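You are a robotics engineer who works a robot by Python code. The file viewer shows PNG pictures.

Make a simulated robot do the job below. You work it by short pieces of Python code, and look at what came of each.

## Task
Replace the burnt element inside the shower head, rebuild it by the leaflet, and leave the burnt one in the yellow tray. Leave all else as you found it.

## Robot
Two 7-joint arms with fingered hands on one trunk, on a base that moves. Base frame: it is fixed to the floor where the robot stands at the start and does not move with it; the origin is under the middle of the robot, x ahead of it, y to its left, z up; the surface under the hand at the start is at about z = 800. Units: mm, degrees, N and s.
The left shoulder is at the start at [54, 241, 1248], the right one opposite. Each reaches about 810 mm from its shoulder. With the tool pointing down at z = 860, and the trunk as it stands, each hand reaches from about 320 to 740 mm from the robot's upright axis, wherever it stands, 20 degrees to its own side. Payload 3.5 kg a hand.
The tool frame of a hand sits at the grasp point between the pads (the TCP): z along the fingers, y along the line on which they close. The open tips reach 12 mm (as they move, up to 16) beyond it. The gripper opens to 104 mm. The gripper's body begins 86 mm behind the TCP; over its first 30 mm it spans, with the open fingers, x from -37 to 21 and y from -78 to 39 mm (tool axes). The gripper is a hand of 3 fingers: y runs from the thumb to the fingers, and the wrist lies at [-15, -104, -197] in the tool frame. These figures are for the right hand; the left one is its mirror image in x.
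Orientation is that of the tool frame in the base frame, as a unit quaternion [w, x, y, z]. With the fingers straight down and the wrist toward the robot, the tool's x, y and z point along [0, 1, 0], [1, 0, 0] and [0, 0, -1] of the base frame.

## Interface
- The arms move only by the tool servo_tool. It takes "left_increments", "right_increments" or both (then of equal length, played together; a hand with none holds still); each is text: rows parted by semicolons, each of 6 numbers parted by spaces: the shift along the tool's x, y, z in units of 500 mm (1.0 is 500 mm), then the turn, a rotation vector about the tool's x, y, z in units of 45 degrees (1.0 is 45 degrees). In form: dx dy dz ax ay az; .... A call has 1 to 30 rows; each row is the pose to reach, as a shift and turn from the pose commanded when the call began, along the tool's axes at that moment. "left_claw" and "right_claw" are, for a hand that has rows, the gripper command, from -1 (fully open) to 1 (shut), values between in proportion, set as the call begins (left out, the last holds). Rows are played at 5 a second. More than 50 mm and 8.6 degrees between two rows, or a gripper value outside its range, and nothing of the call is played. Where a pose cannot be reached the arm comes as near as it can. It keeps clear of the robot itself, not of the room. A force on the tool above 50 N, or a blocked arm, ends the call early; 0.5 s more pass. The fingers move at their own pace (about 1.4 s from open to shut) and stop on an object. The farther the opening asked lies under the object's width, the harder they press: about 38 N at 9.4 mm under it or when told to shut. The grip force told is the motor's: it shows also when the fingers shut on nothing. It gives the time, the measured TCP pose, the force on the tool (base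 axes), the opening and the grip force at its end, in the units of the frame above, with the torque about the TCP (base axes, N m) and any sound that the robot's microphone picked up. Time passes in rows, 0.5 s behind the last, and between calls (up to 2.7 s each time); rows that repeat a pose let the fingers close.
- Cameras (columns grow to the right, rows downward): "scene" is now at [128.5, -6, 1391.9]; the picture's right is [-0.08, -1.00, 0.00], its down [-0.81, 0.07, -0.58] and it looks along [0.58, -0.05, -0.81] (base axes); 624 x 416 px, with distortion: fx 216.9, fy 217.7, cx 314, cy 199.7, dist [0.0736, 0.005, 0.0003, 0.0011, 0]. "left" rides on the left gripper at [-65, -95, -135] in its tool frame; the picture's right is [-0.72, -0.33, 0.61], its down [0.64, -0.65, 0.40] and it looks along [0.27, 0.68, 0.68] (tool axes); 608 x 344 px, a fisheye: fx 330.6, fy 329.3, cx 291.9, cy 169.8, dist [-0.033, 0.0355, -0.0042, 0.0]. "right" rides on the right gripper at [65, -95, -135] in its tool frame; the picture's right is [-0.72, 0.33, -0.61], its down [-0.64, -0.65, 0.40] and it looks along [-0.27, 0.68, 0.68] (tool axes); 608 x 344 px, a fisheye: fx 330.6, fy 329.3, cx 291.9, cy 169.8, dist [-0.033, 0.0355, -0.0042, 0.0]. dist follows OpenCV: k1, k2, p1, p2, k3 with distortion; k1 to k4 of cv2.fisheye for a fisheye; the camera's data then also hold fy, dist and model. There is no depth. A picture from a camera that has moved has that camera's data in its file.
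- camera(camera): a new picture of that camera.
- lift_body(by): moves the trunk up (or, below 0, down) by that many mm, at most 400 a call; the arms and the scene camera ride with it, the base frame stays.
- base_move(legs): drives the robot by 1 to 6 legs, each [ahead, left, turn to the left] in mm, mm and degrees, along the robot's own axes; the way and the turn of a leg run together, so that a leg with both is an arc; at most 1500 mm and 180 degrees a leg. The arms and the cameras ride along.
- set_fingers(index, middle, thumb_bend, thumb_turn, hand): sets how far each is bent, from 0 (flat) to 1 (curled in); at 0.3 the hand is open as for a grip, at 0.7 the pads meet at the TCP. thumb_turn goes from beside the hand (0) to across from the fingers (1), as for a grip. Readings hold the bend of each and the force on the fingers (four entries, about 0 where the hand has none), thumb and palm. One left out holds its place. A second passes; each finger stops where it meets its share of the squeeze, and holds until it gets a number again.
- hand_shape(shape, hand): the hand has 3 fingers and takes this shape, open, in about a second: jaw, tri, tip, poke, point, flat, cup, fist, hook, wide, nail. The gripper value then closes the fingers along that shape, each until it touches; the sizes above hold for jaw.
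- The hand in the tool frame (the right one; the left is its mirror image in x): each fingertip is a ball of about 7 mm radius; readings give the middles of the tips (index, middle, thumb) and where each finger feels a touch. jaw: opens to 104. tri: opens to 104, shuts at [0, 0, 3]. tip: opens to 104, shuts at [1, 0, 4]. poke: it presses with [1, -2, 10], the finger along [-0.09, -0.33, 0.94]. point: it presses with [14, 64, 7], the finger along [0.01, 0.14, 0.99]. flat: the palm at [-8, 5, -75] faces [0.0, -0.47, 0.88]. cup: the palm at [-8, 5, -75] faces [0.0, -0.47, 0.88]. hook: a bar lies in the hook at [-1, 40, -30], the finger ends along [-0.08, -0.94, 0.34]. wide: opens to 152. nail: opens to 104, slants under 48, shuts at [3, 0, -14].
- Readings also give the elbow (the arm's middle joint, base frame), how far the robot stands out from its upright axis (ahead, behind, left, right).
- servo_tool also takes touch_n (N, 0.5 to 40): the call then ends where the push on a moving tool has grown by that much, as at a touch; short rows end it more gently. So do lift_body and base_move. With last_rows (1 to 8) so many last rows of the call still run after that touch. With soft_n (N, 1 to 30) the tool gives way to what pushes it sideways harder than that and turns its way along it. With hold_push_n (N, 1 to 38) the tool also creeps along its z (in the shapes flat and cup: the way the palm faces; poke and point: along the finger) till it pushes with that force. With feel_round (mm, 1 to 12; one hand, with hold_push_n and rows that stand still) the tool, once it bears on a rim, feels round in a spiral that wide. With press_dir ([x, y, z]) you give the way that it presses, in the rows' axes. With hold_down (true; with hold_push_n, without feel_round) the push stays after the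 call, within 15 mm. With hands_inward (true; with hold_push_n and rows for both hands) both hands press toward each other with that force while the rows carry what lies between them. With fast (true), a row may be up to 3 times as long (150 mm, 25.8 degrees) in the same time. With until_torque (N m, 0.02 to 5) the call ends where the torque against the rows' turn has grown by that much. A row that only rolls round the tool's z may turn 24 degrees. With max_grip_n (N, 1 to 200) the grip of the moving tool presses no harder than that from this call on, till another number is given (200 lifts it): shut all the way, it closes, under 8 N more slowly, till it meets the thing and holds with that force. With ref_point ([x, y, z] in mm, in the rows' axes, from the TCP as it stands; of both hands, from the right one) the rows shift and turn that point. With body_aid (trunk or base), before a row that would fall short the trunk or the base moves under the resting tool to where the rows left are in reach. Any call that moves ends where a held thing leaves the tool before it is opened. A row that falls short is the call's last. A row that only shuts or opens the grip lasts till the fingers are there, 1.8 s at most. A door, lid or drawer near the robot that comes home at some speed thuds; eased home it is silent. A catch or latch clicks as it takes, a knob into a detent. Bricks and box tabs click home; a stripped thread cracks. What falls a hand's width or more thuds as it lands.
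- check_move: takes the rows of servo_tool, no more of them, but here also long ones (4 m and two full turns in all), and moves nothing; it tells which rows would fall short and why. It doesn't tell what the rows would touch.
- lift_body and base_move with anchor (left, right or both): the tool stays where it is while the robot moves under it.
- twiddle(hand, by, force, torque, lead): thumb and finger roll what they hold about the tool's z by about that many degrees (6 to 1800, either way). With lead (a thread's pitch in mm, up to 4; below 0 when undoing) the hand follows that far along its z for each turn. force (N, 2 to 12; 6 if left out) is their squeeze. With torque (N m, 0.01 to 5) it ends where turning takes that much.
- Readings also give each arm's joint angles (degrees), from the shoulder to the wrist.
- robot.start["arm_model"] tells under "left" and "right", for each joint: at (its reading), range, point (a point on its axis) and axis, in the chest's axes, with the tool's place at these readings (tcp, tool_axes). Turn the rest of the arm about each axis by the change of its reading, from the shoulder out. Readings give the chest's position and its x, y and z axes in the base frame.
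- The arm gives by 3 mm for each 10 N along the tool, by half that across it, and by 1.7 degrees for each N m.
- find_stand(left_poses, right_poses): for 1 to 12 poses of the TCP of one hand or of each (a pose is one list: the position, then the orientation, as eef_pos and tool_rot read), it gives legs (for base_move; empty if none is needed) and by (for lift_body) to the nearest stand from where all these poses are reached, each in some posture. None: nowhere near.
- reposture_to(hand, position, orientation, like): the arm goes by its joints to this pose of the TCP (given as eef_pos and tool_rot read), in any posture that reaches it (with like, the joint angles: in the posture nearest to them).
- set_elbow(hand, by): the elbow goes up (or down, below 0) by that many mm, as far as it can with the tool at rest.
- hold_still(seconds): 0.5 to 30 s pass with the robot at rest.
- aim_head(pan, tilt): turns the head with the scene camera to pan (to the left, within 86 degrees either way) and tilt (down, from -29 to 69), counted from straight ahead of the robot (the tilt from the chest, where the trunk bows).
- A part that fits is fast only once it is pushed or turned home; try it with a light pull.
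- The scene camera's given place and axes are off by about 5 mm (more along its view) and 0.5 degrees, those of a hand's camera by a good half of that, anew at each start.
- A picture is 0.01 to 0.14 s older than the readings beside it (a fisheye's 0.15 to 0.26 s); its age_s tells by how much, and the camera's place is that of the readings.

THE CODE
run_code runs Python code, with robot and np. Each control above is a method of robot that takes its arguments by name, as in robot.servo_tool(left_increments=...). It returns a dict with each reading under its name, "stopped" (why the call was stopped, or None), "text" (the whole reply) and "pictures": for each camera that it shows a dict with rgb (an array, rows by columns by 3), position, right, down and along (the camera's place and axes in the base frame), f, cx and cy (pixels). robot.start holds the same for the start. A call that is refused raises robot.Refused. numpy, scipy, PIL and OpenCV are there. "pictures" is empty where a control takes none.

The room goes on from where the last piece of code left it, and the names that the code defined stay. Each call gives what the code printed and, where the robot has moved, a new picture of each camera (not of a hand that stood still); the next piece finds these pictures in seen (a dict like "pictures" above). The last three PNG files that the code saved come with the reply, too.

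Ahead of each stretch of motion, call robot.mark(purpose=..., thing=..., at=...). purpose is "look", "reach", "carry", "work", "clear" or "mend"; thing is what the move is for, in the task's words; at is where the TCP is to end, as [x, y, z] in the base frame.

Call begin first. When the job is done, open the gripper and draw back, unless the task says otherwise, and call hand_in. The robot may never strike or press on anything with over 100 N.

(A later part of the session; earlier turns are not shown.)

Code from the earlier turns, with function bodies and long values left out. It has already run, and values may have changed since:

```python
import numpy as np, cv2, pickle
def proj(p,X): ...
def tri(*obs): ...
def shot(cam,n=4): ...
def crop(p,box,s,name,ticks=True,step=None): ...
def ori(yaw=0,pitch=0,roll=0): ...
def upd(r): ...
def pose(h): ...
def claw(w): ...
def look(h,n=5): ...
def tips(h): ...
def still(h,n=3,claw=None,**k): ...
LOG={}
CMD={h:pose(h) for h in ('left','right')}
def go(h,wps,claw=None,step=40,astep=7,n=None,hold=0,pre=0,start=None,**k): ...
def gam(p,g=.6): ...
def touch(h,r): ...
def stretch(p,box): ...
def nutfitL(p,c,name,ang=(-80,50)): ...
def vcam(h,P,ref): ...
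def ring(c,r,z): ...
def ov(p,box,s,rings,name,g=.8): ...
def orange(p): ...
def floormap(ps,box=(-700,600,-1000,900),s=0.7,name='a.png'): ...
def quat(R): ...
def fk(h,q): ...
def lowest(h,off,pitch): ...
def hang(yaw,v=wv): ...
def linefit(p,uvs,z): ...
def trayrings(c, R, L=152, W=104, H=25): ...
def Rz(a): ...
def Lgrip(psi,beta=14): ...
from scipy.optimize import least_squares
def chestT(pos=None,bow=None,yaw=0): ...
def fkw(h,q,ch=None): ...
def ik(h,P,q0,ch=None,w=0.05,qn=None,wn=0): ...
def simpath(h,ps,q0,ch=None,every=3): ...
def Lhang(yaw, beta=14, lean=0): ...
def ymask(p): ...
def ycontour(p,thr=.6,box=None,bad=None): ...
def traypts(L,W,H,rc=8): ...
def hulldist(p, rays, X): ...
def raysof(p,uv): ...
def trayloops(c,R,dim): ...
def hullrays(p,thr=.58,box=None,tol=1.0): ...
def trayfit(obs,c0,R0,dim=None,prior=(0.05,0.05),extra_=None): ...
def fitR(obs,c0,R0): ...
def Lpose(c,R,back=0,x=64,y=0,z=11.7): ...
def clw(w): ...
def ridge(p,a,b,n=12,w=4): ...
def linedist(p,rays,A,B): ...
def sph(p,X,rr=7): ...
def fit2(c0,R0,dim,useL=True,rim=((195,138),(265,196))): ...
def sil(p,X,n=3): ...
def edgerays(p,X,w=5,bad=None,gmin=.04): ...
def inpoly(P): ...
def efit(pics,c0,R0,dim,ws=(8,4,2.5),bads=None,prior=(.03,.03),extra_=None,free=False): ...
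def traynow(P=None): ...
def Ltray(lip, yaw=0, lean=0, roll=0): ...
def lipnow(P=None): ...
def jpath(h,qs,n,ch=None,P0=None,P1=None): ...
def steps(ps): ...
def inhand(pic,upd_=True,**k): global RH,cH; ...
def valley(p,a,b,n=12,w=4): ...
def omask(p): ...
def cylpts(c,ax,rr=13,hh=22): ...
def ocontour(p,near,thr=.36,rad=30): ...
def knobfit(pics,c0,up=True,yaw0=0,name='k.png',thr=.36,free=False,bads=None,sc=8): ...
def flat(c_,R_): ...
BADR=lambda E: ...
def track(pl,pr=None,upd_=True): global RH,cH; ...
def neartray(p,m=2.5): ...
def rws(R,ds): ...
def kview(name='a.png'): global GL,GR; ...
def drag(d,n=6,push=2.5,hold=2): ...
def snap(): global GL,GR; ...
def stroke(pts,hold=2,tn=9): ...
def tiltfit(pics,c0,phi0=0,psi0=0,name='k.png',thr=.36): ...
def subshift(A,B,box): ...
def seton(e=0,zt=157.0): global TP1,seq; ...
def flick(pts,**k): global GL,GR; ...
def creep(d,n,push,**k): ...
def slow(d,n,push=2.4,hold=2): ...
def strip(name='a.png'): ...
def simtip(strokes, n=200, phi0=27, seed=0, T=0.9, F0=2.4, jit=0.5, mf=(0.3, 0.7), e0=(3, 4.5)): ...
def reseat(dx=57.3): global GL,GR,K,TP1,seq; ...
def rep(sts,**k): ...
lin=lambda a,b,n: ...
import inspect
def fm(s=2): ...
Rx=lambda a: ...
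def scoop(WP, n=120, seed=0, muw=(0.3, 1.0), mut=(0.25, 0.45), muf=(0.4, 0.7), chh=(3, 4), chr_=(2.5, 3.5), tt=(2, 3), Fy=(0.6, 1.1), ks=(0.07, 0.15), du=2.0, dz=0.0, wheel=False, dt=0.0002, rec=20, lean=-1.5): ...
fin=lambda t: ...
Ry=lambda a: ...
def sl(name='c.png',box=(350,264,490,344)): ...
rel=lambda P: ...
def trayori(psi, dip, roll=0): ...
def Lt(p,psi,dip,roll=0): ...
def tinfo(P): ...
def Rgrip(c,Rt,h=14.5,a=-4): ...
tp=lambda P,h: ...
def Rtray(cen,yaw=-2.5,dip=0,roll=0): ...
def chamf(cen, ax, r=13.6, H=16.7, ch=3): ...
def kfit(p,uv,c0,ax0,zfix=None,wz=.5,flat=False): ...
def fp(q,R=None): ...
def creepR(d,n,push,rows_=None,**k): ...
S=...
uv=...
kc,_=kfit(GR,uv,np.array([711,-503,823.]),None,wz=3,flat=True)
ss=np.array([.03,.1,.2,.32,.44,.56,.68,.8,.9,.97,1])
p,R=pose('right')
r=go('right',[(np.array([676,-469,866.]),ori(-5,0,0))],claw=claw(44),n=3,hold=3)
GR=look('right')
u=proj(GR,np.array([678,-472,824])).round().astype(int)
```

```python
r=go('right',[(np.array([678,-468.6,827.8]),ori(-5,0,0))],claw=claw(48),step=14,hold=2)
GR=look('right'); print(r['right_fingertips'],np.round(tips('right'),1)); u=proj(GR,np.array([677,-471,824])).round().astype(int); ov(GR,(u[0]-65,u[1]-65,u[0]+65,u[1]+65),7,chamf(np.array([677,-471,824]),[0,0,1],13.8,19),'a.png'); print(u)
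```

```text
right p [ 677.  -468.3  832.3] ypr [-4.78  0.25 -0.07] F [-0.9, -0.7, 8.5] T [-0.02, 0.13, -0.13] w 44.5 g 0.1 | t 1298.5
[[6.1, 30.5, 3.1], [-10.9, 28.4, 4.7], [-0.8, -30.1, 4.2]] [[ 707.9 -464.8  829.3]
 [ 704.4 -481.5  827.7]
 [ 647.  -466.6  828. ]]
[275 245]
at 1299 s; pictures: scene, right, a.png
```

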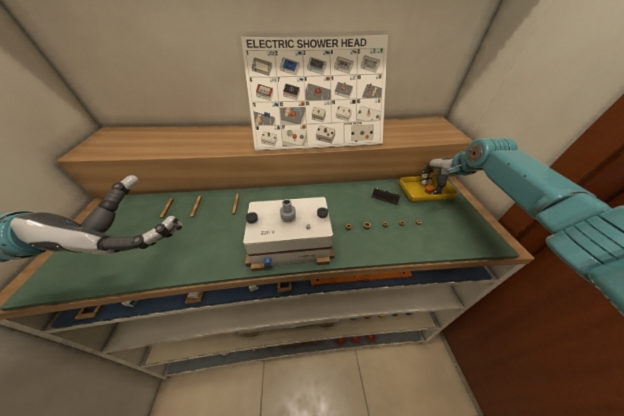

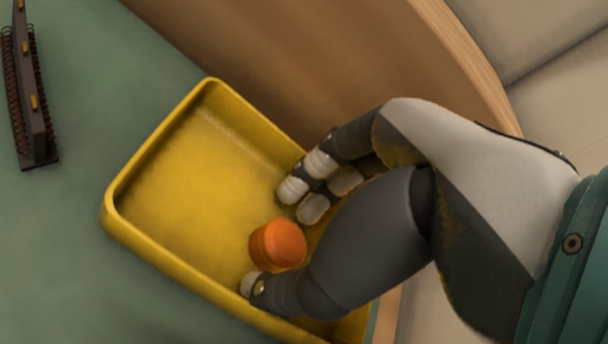

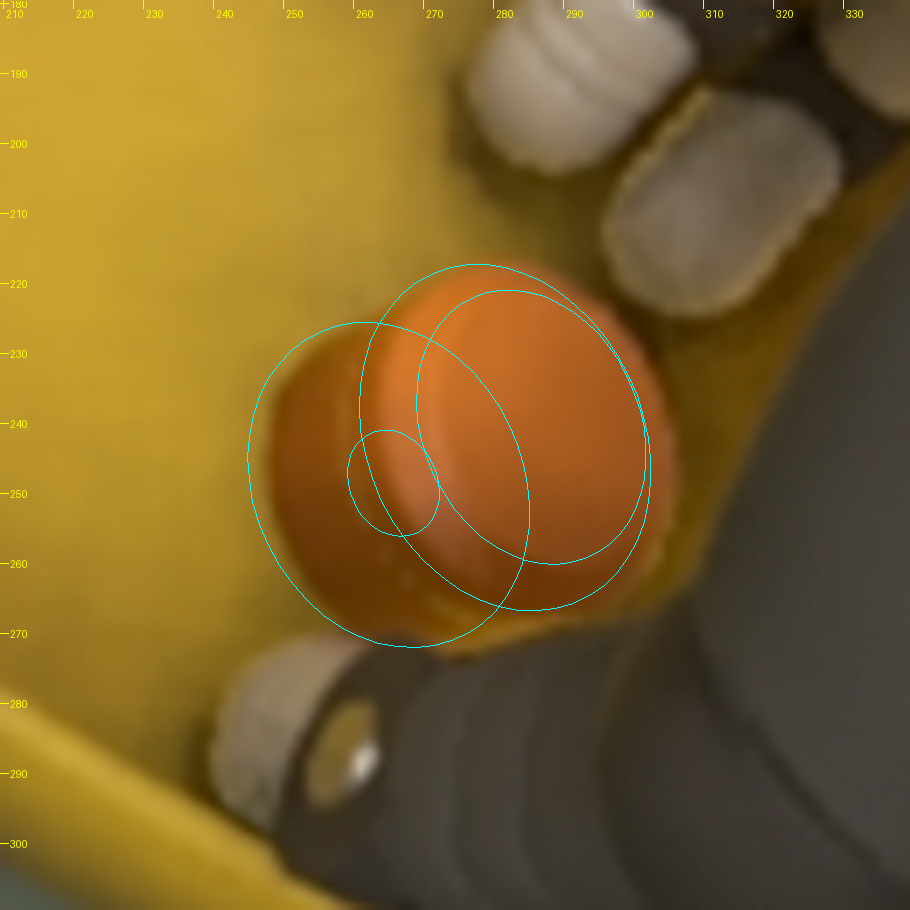

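```python
print(r['text'])
```

```text
clock: 1298.5
left_eef_pos: [485.9, 227.1, 1050.3]
left_tool_rot: [0.287, 0.551, -0.302, 0.723]
left_contact_force: [-0.2, 0.2, -0.3]
left_mean force: [0.12, -0.32, 0.17]
left_ft_torque: [-0.03, 0.02, 0.0]
left_gripper_width: 124.1
left_grip_force: 0.0
left_shape: wide
left_bend: [0.25, 0.24, 0.01, 1.0]
left_finger forces: [0.0, 0.0, 0.1, 0.0, 0.0, 0.1]
left_fingertips: [[-6.0, 68.6, -2.8], [10.6, 69.9, -1.7], [-0.1, -70.8, -4.0]]
left_joint angles: [61.9, 72.8, -65.4, 97.6, -1.2, 65.5, -27.0]
left_elbow: [176.7, 527.6, 1092.9]
right_eef_pos: [677.0, -468.3, 832.3]
right_tool_rot: [0.002, 0.736, 0.677, 0.001]
right_contact_force: [-0.9, -0.7, 8.5]
right_mean force: [-0.85, 0.15, 7.98]
right_ft_torque: [-0.02, 0.13, -0.13]
right_gripper_width: 44.5
right_grip_force: 0.1
right_shape: jaw
right_bend: [0.52, 0.53, 0.54, 1.0]
right_finger forces: [0.0, 5.6, 0.1, 0.0, 7.8, 0.0]
right_fingertips: [[6.1, 30.5, 3.1], [-10.9, 28.4, 4.7], [-0.8, -30.1, 4.2]]
right_touch: [-, [-11.6, 51.2, -9.9], [0.4, -42.9, -10.2]]
right_joint angles: [70.1, 42.3, -47.6, 43.9, 60.8, -51.0, -1.3]
right_elbow: [299.0, -421.5, 1049.1]
right joints allow a turn about the tool's z of: [60.0, -10.0]
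trunk travel left (down, up): [-249.0, 505.0]
robot x, y, heading: [-1.3, 4.1, 0.0]
stands out: [740.0, 240.0, 587.0, 524.0]
chest position: [60.5, 5.3, 1155.3]
chest axes: [[0.9853, 0.0041, -0.1709], [-0.0042, 1.0, -0.0005], [0.1709, 0.0012, 0.9853]]
head pan, tilt: [-7.9, 44.0]
at 1299 s; pictures: none, as the robot has not moved
```

```python
r=go('right',[(np.array([678,-469.8,827.8]),ori(-5,0,0))],claw=claw(37),n=2,hold=2,start=CMD['right']); touch('right',r); print(r['right_fingertips'])
if r['right_contact_force'][2]<2.5:
    r=still('right',6,claw=claw(14),max_grip_n=7); touch('right',r); print(r['right_fingertips'],r['right_finger forces'])
GR=look('right'); crop(gam(GR,.8),(210,180,340,310),7,'a.png')
```

```text
right p [ 677.6 -469.9  828.8] ypr [-4.78 -0.    0.  ] F [1.0, 0.0, 3.1] T [0.01, 0.06, -0.05] w 29.6 g 0.7 | t 1299.9
    ['right_touch: [[10.3, 23.4, 11.9], -, [4.4, -23.9, 11.9]]']
[[5.8, 22.2, 3.8], [-10.9, 22.1, 4.1], [0.4, -21.0, 4.1]]
at 1300 s; pictures: scene, right, a.png
```

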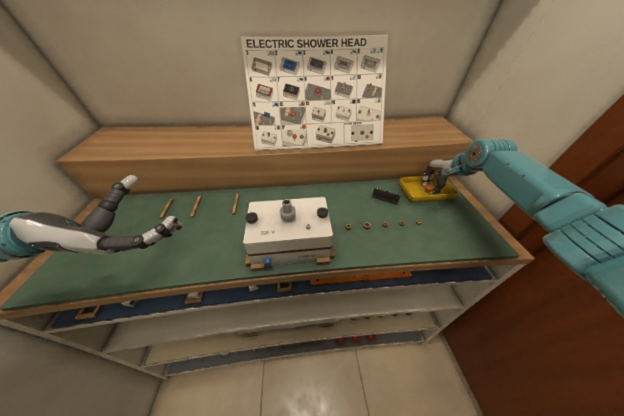

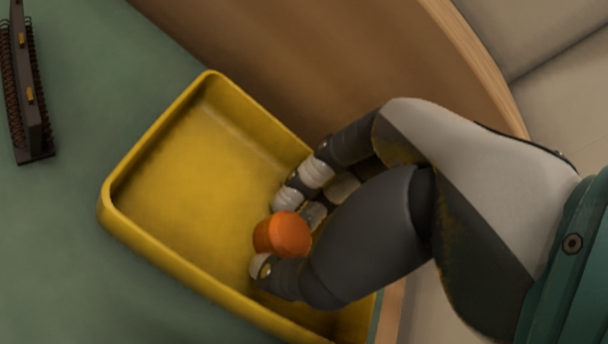

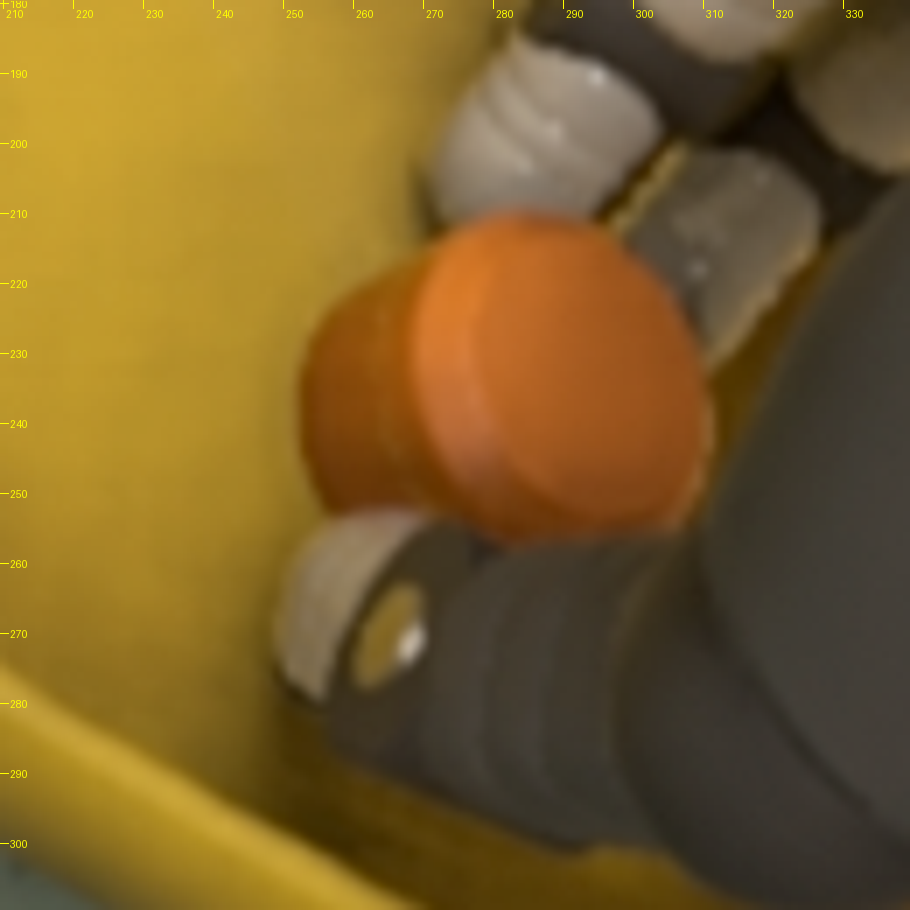

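```python
p,R=CMD['right']
r=go('right',[(p+[0,0,2.8],R)],n=1,hold=1,start=CMD['right'])
r=still('right',6,claw=claw(14),max_grip_n=7); touch('right',r); print(r['right_fingertips'],r['right_finger forces'])
GR=look('right'); crop(gam(GR,.8),(210,180,340,310),7,'a.png')
```

```text
right p [ 676.2 -469.7  829.5] ypr [-4.78 -0.16 -0.01] F [0.5, -0.6, 0.9] T [0.01, 0.03, -0.02] w 38.4 g 0.0 | t 1300.9
   >> stopped in row 2 (right hand): the held thing left the tool; the commanded pose is now the measured one
right p [ 675.9 -469.9  829.1] ypr [-4.78 -0.16 -0.01] F [-0.6, 0.7, 0.0] T [0.0, -0.01, 0.03] w 22.9 g 6.7 | t 1302.8
    ['right_touch: [[4.5, 14.1, 3.9], [-7.8, 14.0, 3.0], [0.3, -11.8, 2.0]]']
[[6.2, 18.9, 4.1], [-10.7, 17.4, 3.7], [0.4, -17.4, 3.5]] [4.3, 1.6, 0.1, 0.1, 5.8, 0.1]
at 1303 s; pictures: scene, right, a.png
```

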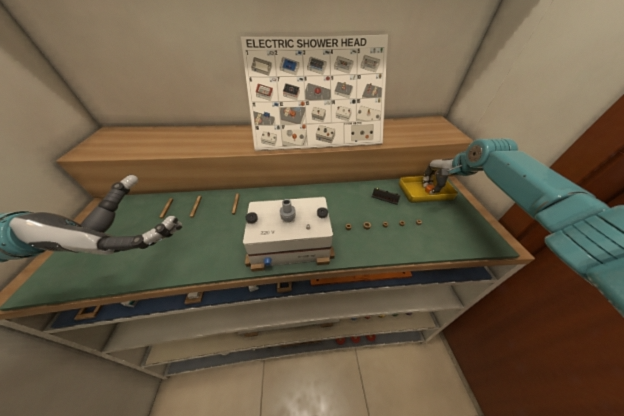

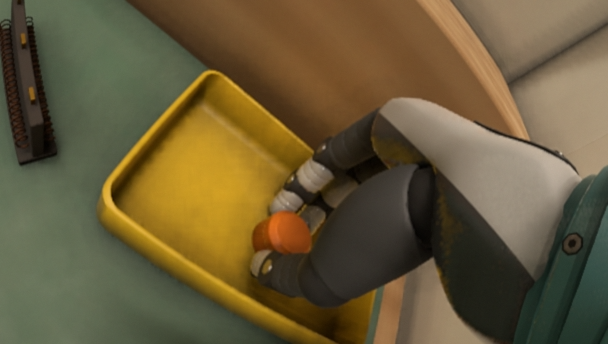

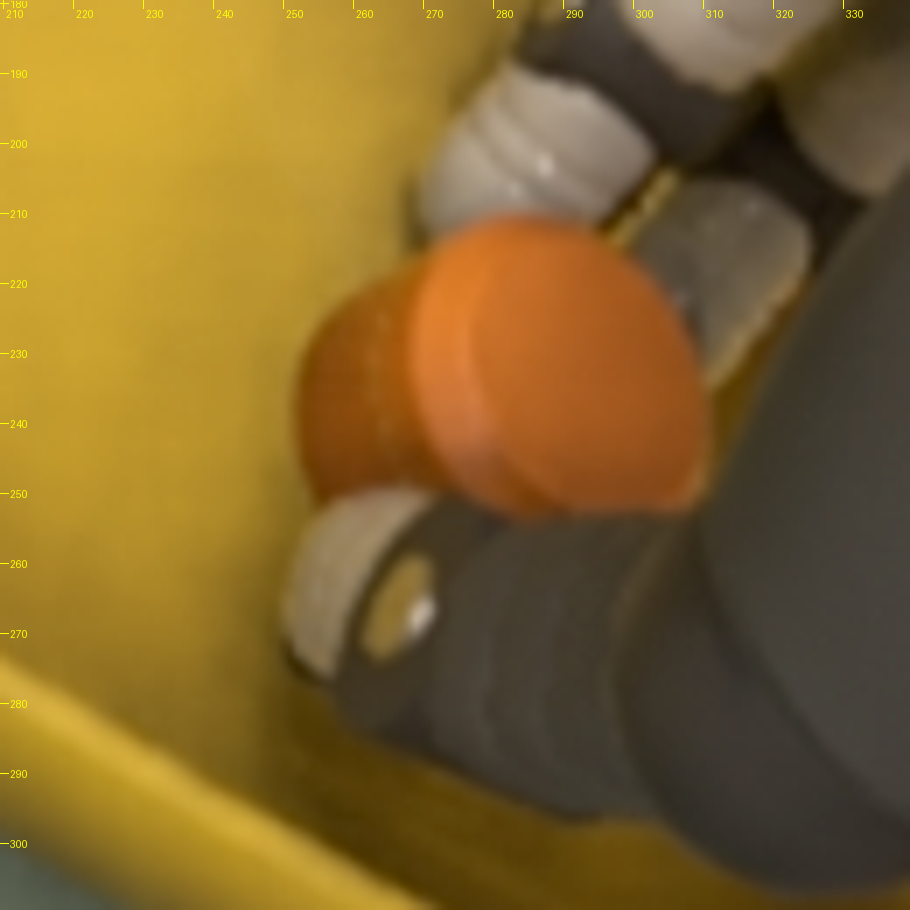

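```python
LOG['knob_grip3']=pose('right'); GK0=GR; p,R=pose('right')
robot.mark(purpose='carry',thing='orange knob',at=[496,-34,934])
RK=ori(-5,0,0)
r=go('right',[(p+[-2,2,30],RK),(p+[-25,35,85],RK),(np.array([540,-170,965.]),RK),(np.array([497,-60,966.]),RK),(np.array([496,-36,962.]),RK)],step=30,hold=2); touch('right',r)
GR=look('right'); GL=look('left'); GS=shot('scene',4)
crop(gam(GR,.8),(170,170,340,344),5.5,'a.png')
u=proj(GL,np.array([495.4,-36.5,935])).round().astype(int); crop(gam(GL,.8),(u[0]-45,u[1]-45,u[0]+45,u[1]+45),10,'b.png')
```

```text
right p [498.  -36.2 960. ] ypr [-4.94 -0.08 -0.08] F [0.1, 0.8, -0.2] T [0.02, -0.03, -0.02] w 23.7 g 7.0 | t 1307.2
    ['right_touch: [[5.3, 14.1, 2.4], [-8.0, 14.8, 1.6], [0.3, -12.9, 1.9]]']
at 1307 s; pictures: scene, right, a.png, b.png
```

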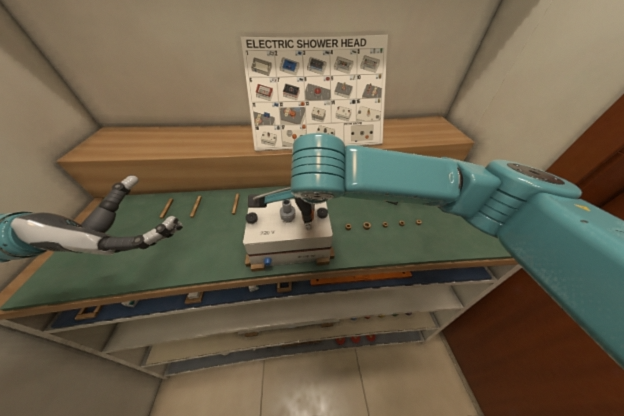

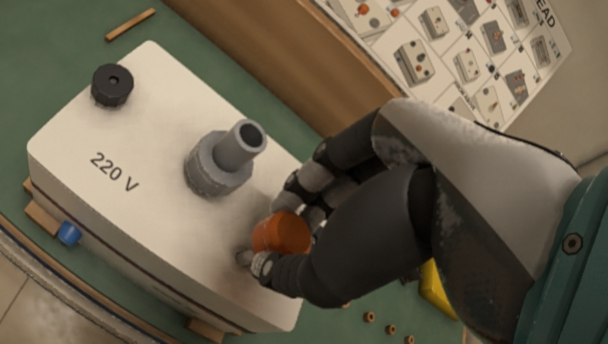

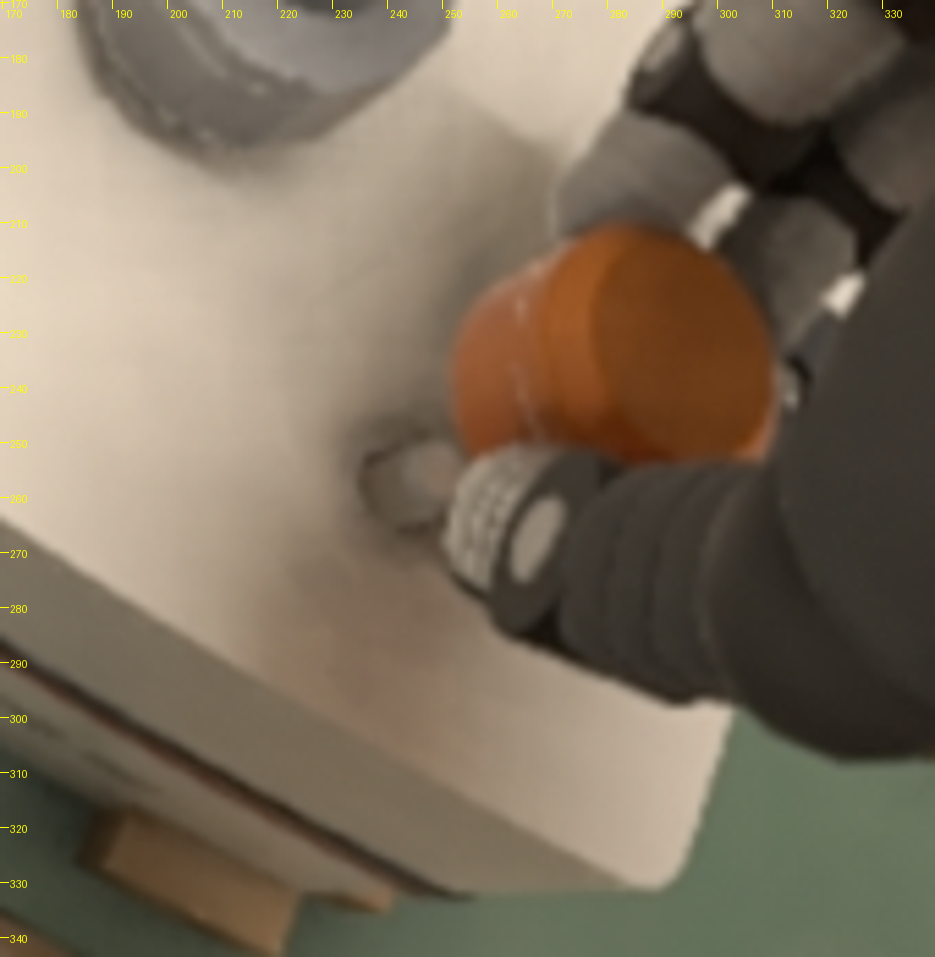

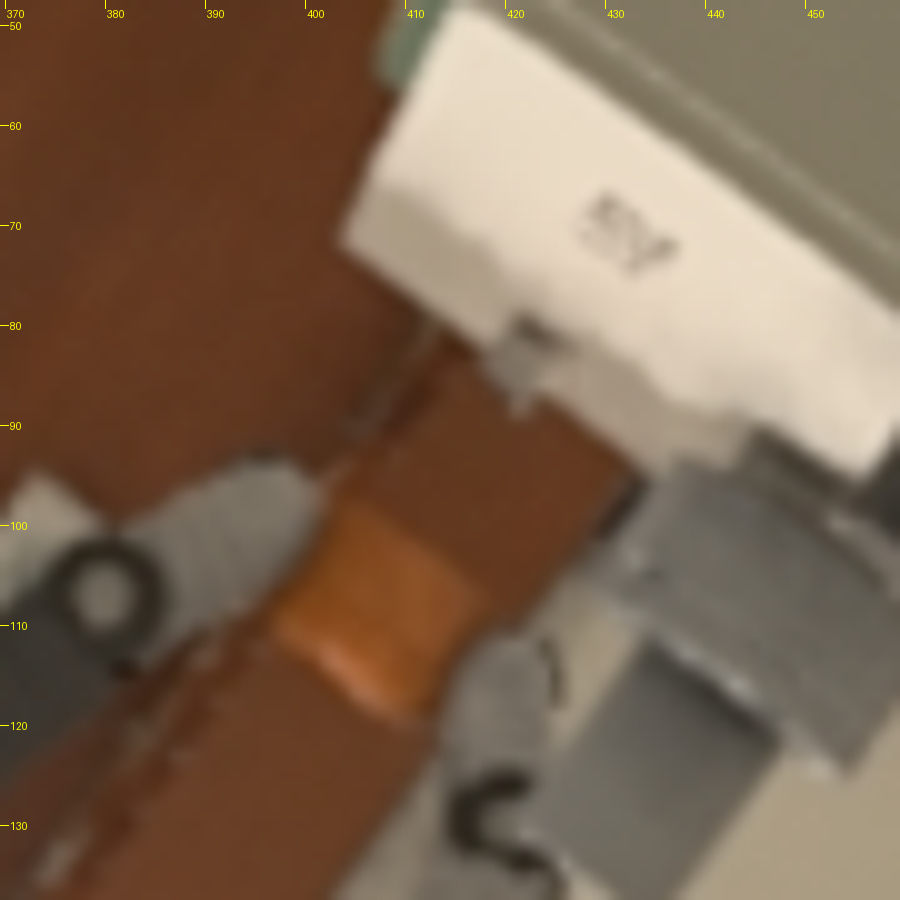

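```python
uvR=np.array([(620,224),(575,238),(530,262),(485,288),(458,330),(452,390),(462,440),(680,235),(730,280),(765,340),(776,400),(765,450)])/5.5+[170-.5,170-.5]
uvL=np.array([(403,97.5),(410,102),(417.8,107.4),(396.8,109.3),(403,115.6),(410.5,120)])
RRr,RLl=raysof(GR,uvR),raysof(GL,uvL)
def f(x):
    X=np.concatenate(chamf(x[:3],[0,0,1],x[3],x[4])); return np.r_[hulldist(GR,RRr,X),hulldist(GL,RLl,X+[x[5],0,x[6]]),(x[3]-13.7)*3,(x[4]-18)*.3,x[5]*.3,x[6]*.3]
s=least_squares(f,[499,-38,957,13.7,18,0,0]); print(np.round(s.x,1),np.abs(s.fun).max().round(1)); kx=s.x
p,R=pose('right'); print('knob in tool',np.round(R.T@(kx[:3]-p),1))
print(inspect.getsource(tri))
GLs=dict(GL); GLs['position']=GL['position']-[kx[5],0,kx[6]]
print('top',tri([(GR,(247.8,256)),(GLs,(419.7,86.3))]),'base',tri([(GR,(242,256.8)),(GLs,(423.3,80.8))]))
S=np.array([495.4,-36.5,918.5])
ov(GR,(220,200,320,290),10,chamf(kx[:3],[0,0,1],kx[3],kx[4])+cylpts(S,[0,0,1],4,11),'a.png')
ov(GLs,(385,70,440,125),16,chamf(kx[:3],[0,0,1],kx[3],kx[4])+cylpts(S,[0,0,1],4,11),'b.png')
```

```text
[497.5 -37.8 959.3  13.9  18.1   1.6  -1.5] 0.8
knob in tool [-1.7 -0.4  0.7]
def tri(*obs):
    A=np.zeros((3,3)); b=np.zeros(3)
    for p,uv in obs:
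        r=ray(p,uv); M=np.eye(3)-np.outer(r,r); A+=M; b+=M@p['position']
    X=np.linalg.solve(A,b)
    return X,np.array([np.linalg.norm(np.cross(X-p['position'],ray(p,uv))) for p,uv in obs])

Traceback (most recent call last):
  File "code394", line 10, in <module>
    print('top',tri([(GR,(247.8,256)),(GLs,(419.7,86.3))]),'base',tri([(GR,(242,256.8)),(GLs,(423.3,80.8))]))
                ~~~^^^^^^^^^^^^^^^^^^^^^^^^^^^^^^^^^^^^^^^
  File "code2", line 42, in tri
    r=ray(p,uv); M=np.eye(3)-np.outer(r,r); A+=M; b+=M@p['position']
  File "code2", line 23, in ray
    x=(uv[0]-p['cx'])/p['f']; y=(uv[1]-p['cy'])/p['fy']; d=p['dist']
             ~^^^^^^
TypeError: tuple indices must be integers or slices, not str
at 1307 s; pictures: none, as the robot has not moved
```

```python
print('top',tri((GR,(247.8,256)),(GLs,(419.7,86.3))),'base',tri((GR,(242,256.8)),(GLs,(423.3,80.8))))
S=np.array([495.4,-36.5,918.5])
ov(GR,(220,200,320,290),10,chamf(kx[:3],[0,0,1],kx[3],kx[4])+cylpts(S,[0,0,1],4,11),'a.png')
ov(GLs,(385,70,440,125),16,chamf(kx[:3],[0,0,1],kx[3],kx[4])+cylpts(S,[0,0,1],4,11),'b.png')
```

```text
top (array([494.24, -37.68, 925.83]), array([0.14, 0.14])) base (array([494.76, -37.64, 917.63]), array([0.65, 0.65]))
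at 1307 s; pictures: a.png, b.png
```

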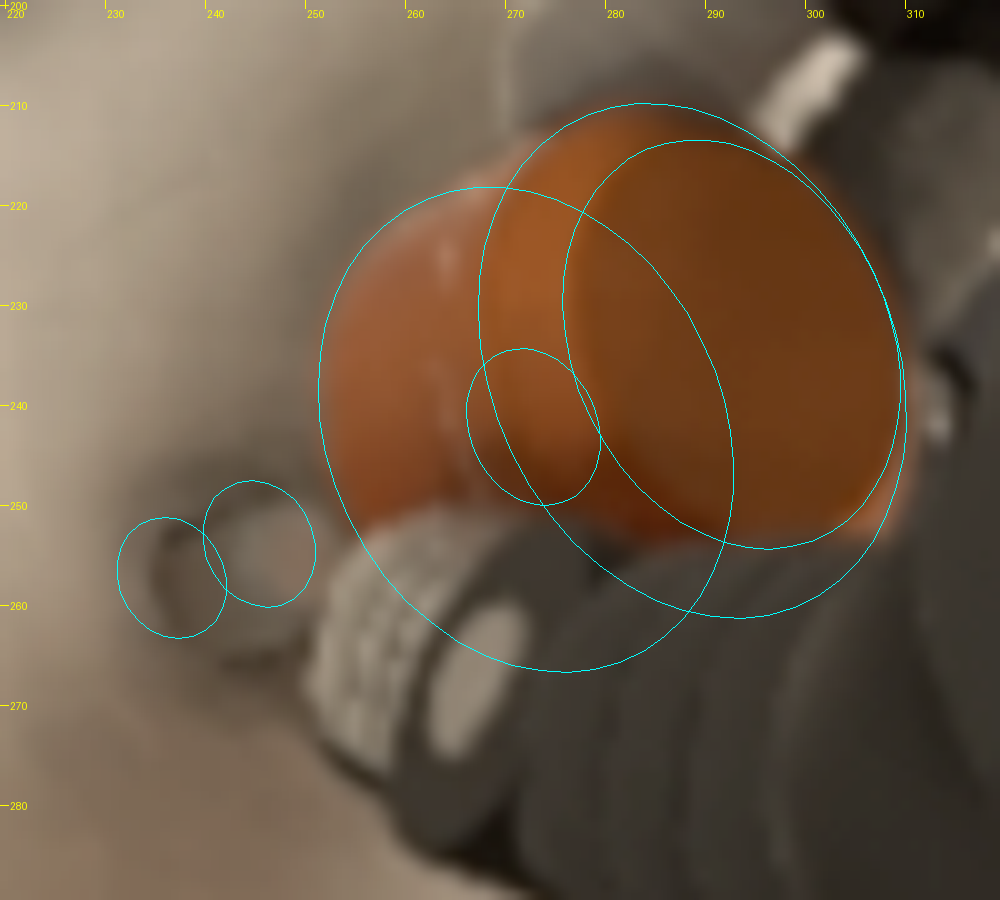

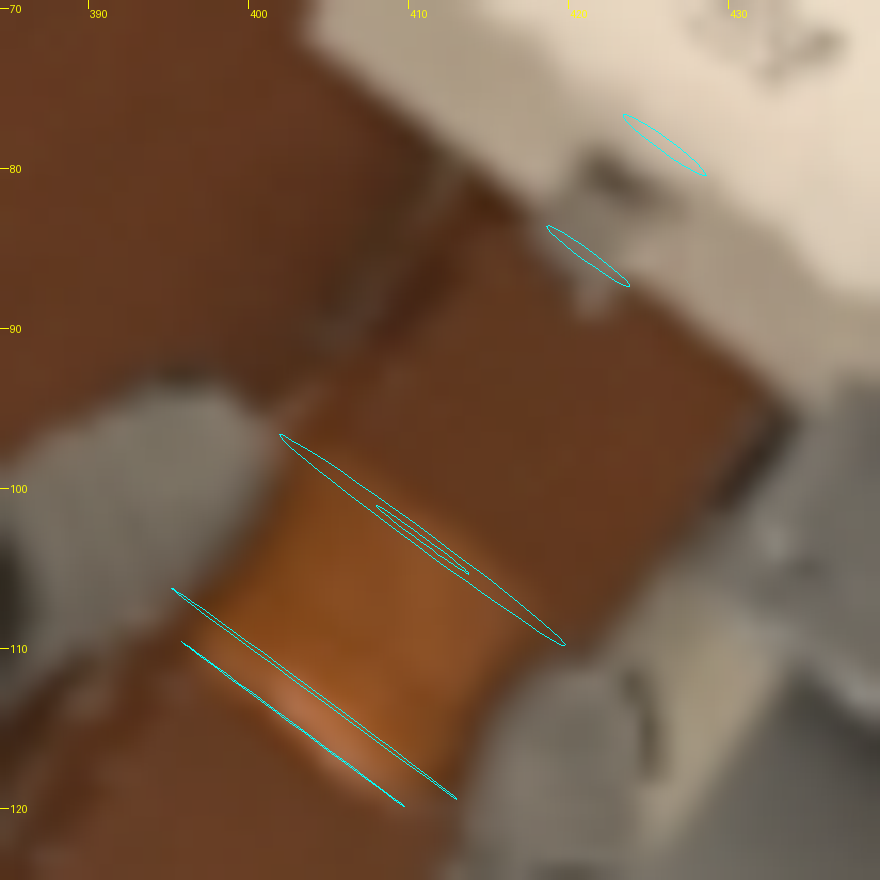

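```python
p,R=CMD['right']
r=go('right',[(p+[-3.0,0.1,-21],R)],step=8,hold=3,start=CMD['right'])
GR=look('right'); GL=look('left',8); GLs=dict(GL); GLs['position']=GL['position']-[kx[5],0,kx[6]]
p,R=pose('right'); kk=p+R@[-1.7,-.4,.7]; print(kk)
S=np.array([494.4,-37.7,921.5])
ov(GR,(220,190,320,290),9,chamf(kk,[0,0,1],kx[3],kx[4])+cylpts(S,[0,0,1],4,8.5),'a.png')
ov(GLs,(395,62,450,117),16,chamf(kk,[0,0,1],kx[3],kx[4])+cylpts(S,[0,0,1],4,8.5),'b.png')
crop(gam(GL,.8),(395,62,450,117),16,'c.png')
```

```text
right p [492.6 -37.6 940.5] ypr [-4.94 -0.08 -0.08] F [1.1, 0.8, 0.1] T [-0.03, -0.02, 0.01] w 23.7 g 7.7 | t 1308.7
[492.05 -39.26 939.8 ]
at 1309 s; pictures: scene, right, a.png, b.png, c.png
```

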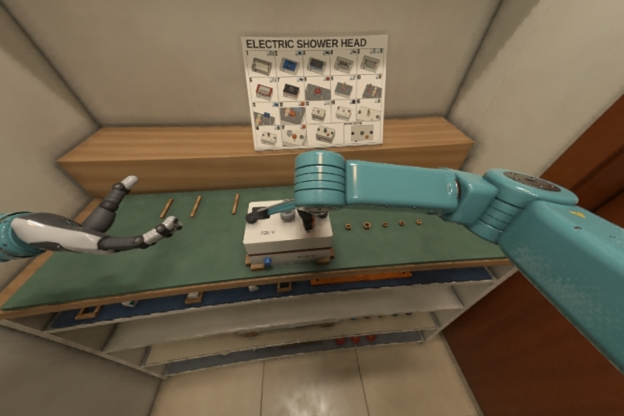

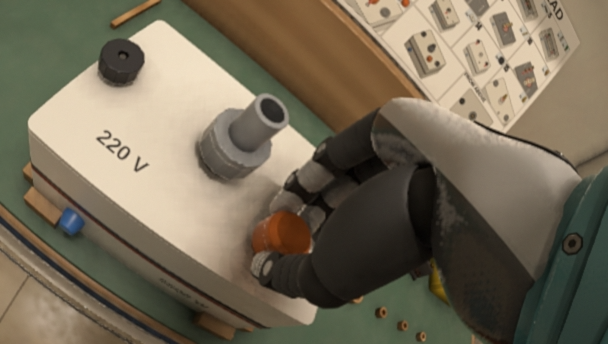

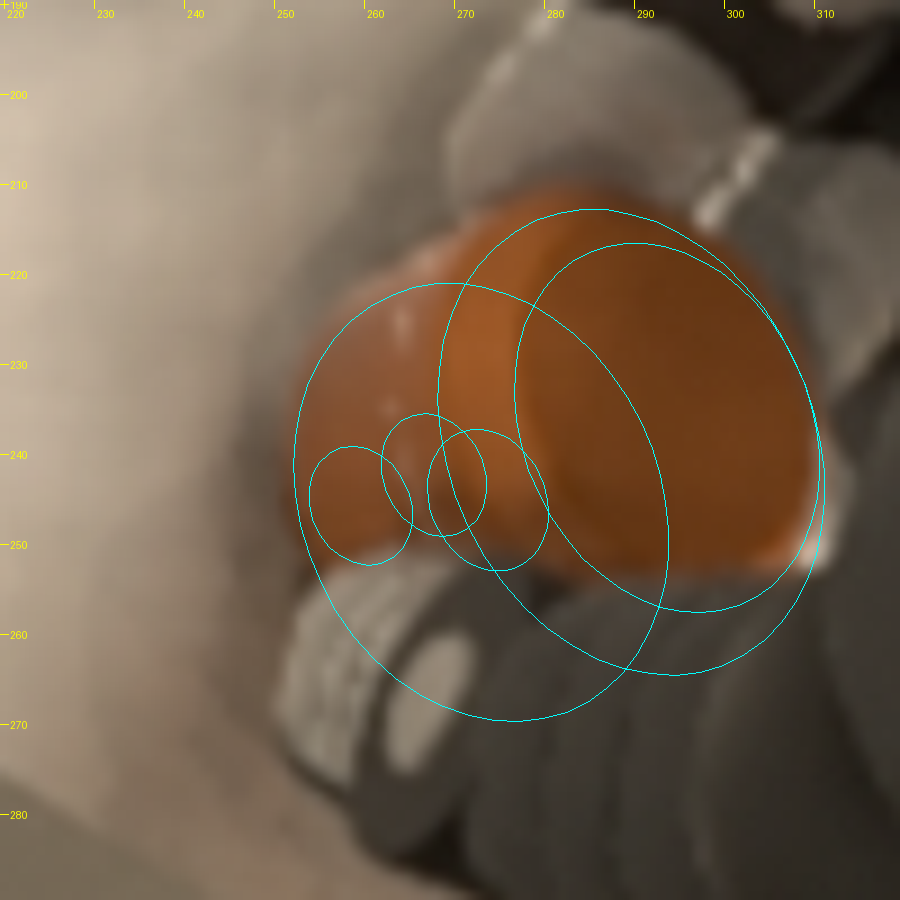

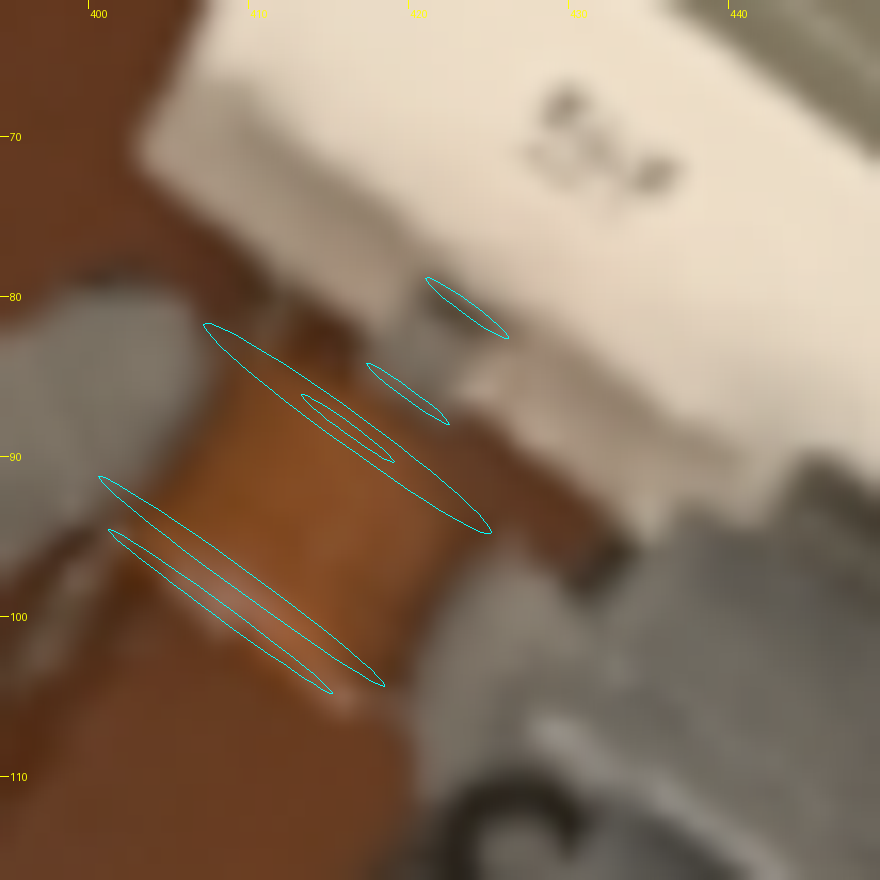

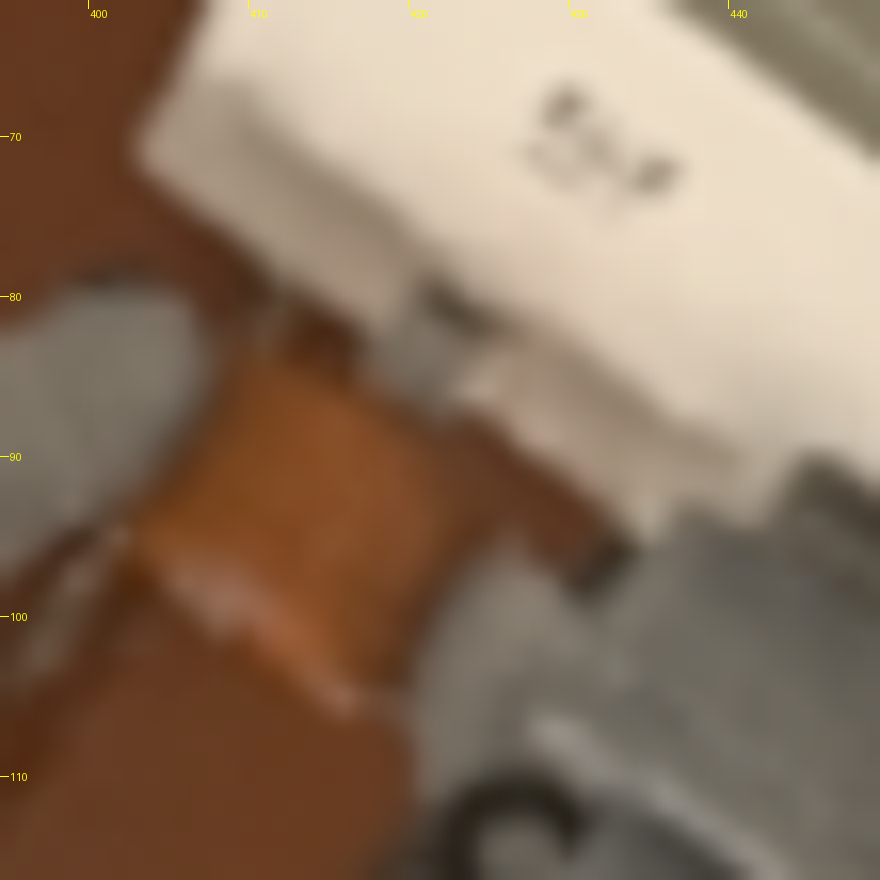

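```python
RRr=raysof(GR,uvR)
def f(x):
    X=np.concatenate(chamf(x[:3],[0,0,1],kx[3],kx[4])); return np.r_[hulldist(GR,RRr,X),(x[2]-(GR['position'][2]-GRp[2]+kx[2]))*3]
GRp=np.array([498,-36.2,960.])+ori(-4.94,-.08,-.08)@[65,-95,-135]
print(GR['position'],p+R@[65,-95,-135],CMD['right'][0])
s=least_squares(lambda x:np.r_[hulldist(GR,RRr,np.concatenate(chamf(x[:3],[0,0,1],kx[3],kx[4]))),(x[2]-939.5)*3],[493,-38,939.5]); print(np.round(s.x,1))
```

```text
[ 407.41   35.59 1074.09] [ 403.75   35.53 1075.53] [493.3  -36.45 940.43]
[493.5 -38.3 939.5]
at 1309 s; pictures: none, as the robot has not moved
```

```python
robot.mark(purpose='carry',thing='orange knob',at=[495,-36,930])
p,R=pose('right')
r=creepR([0,0,-1],0,2.5,rows_=rws(R,[(.9,.6,-1)]+[(.9,.6,-2)]*12)); touch('right',r)
def kview():
    global GR,GL,GLs
    GR=look('right'); GL=look('left',8); GLs=dict(GL); GLs['position']=GL['position']-[kx[5],0,kx[6]]
    crop(gam(GL,.8),(395,62,450,117),14,'c.png'); crop(gam(GR,.8),(220,190,320,290),8,'a.png'); print('cam',GR['position'])
kview()
```

```text
right p [493.5 -36.  934.5] ypr [-4.94 -0.08 -0.08] F [-0.7, 0.1, 2.5] T [-0.01, -0.01, 0.01] w 23.9 g 7.0 | t 1311.5
  moved [ 0.9  1.6 -6. ] [-0.36, 0.56, 2.18]
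    ['right_touch: [[4.9, 13.9, 3.0], [-8.0, 13.5, 2.3], [-0.5, -12.3, 2.1]]']
cam [ 407.91   36.6  1068.29]
at 1312 s; pictures: scene, right, c.png, a.png
```

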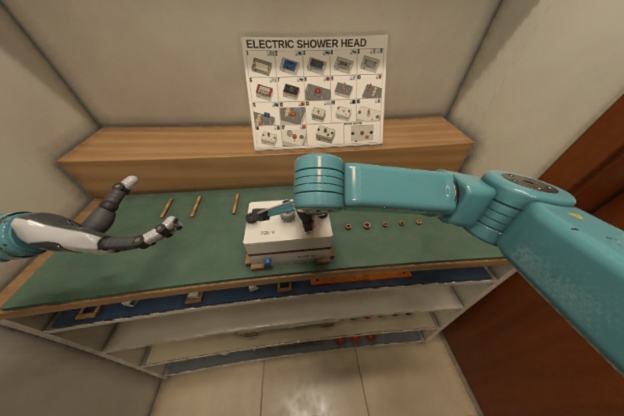

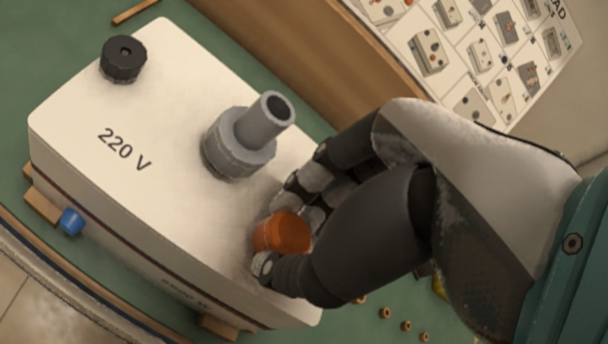

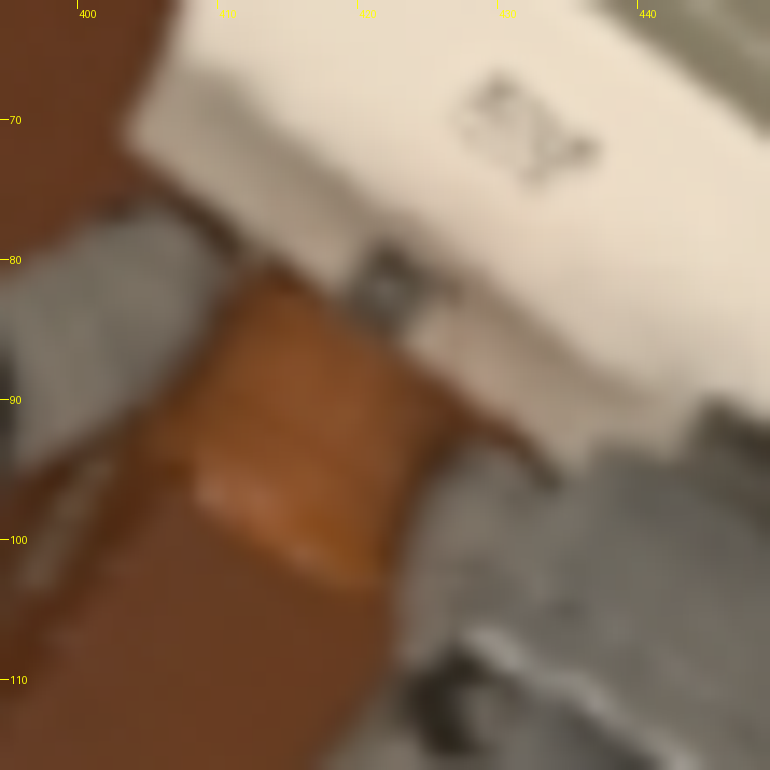

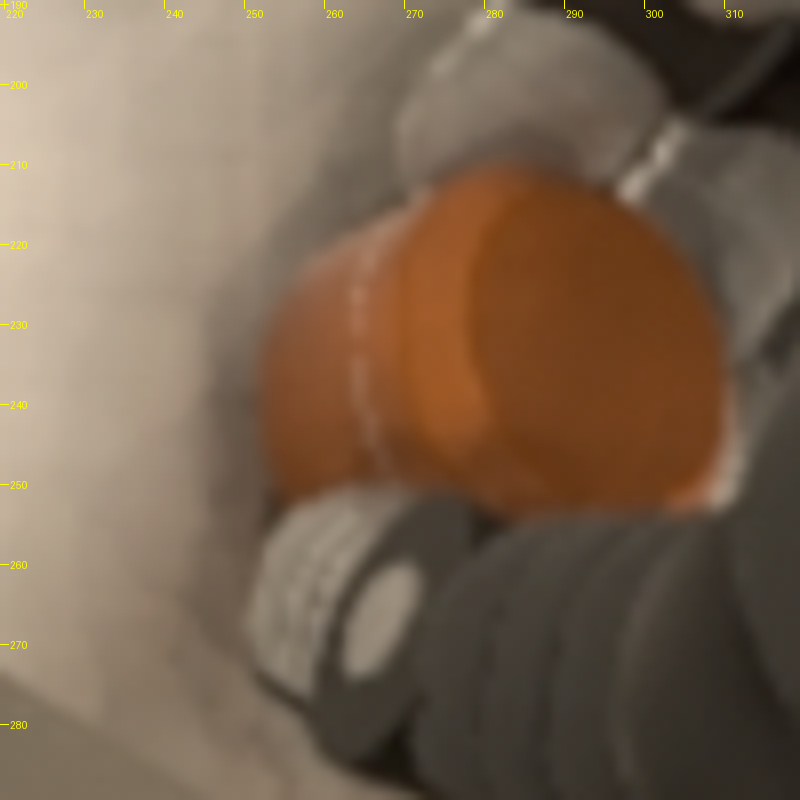

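```python
robot.mark(purpose='work',thing='orange knob',at=[494,-35,928])
p,R=pose('right')
r=creepR([0,0,-1],0,2.5,rows_=rws(R,[(0,.4,0),(0,.8,0),(0,1.2,0)]+[(0,1.4,0)]*5)); touch('right',r)
kview()
```

```text
right p [494.3 -35.  930.2] ypr [-4.94 -0.08 -0.08] F [-0.4, 0.1, 0.5] T [-0.01, -0.01, 0.01] w 23.0 g 4.9 | t 1313.4
  moved [ 0.8  1.  -4.3] [-0.38, -0.35, 0.05]
    ['right_touch: [[5.1, 12.7, 2.9], [-7.2, 13.2, 2.8], [-0.5, -12.2, 1.7]]']
cam [ 407.81   37.99 1064.6 ]
at 1313 s; pictures: scene, right, c.png, a.png
```

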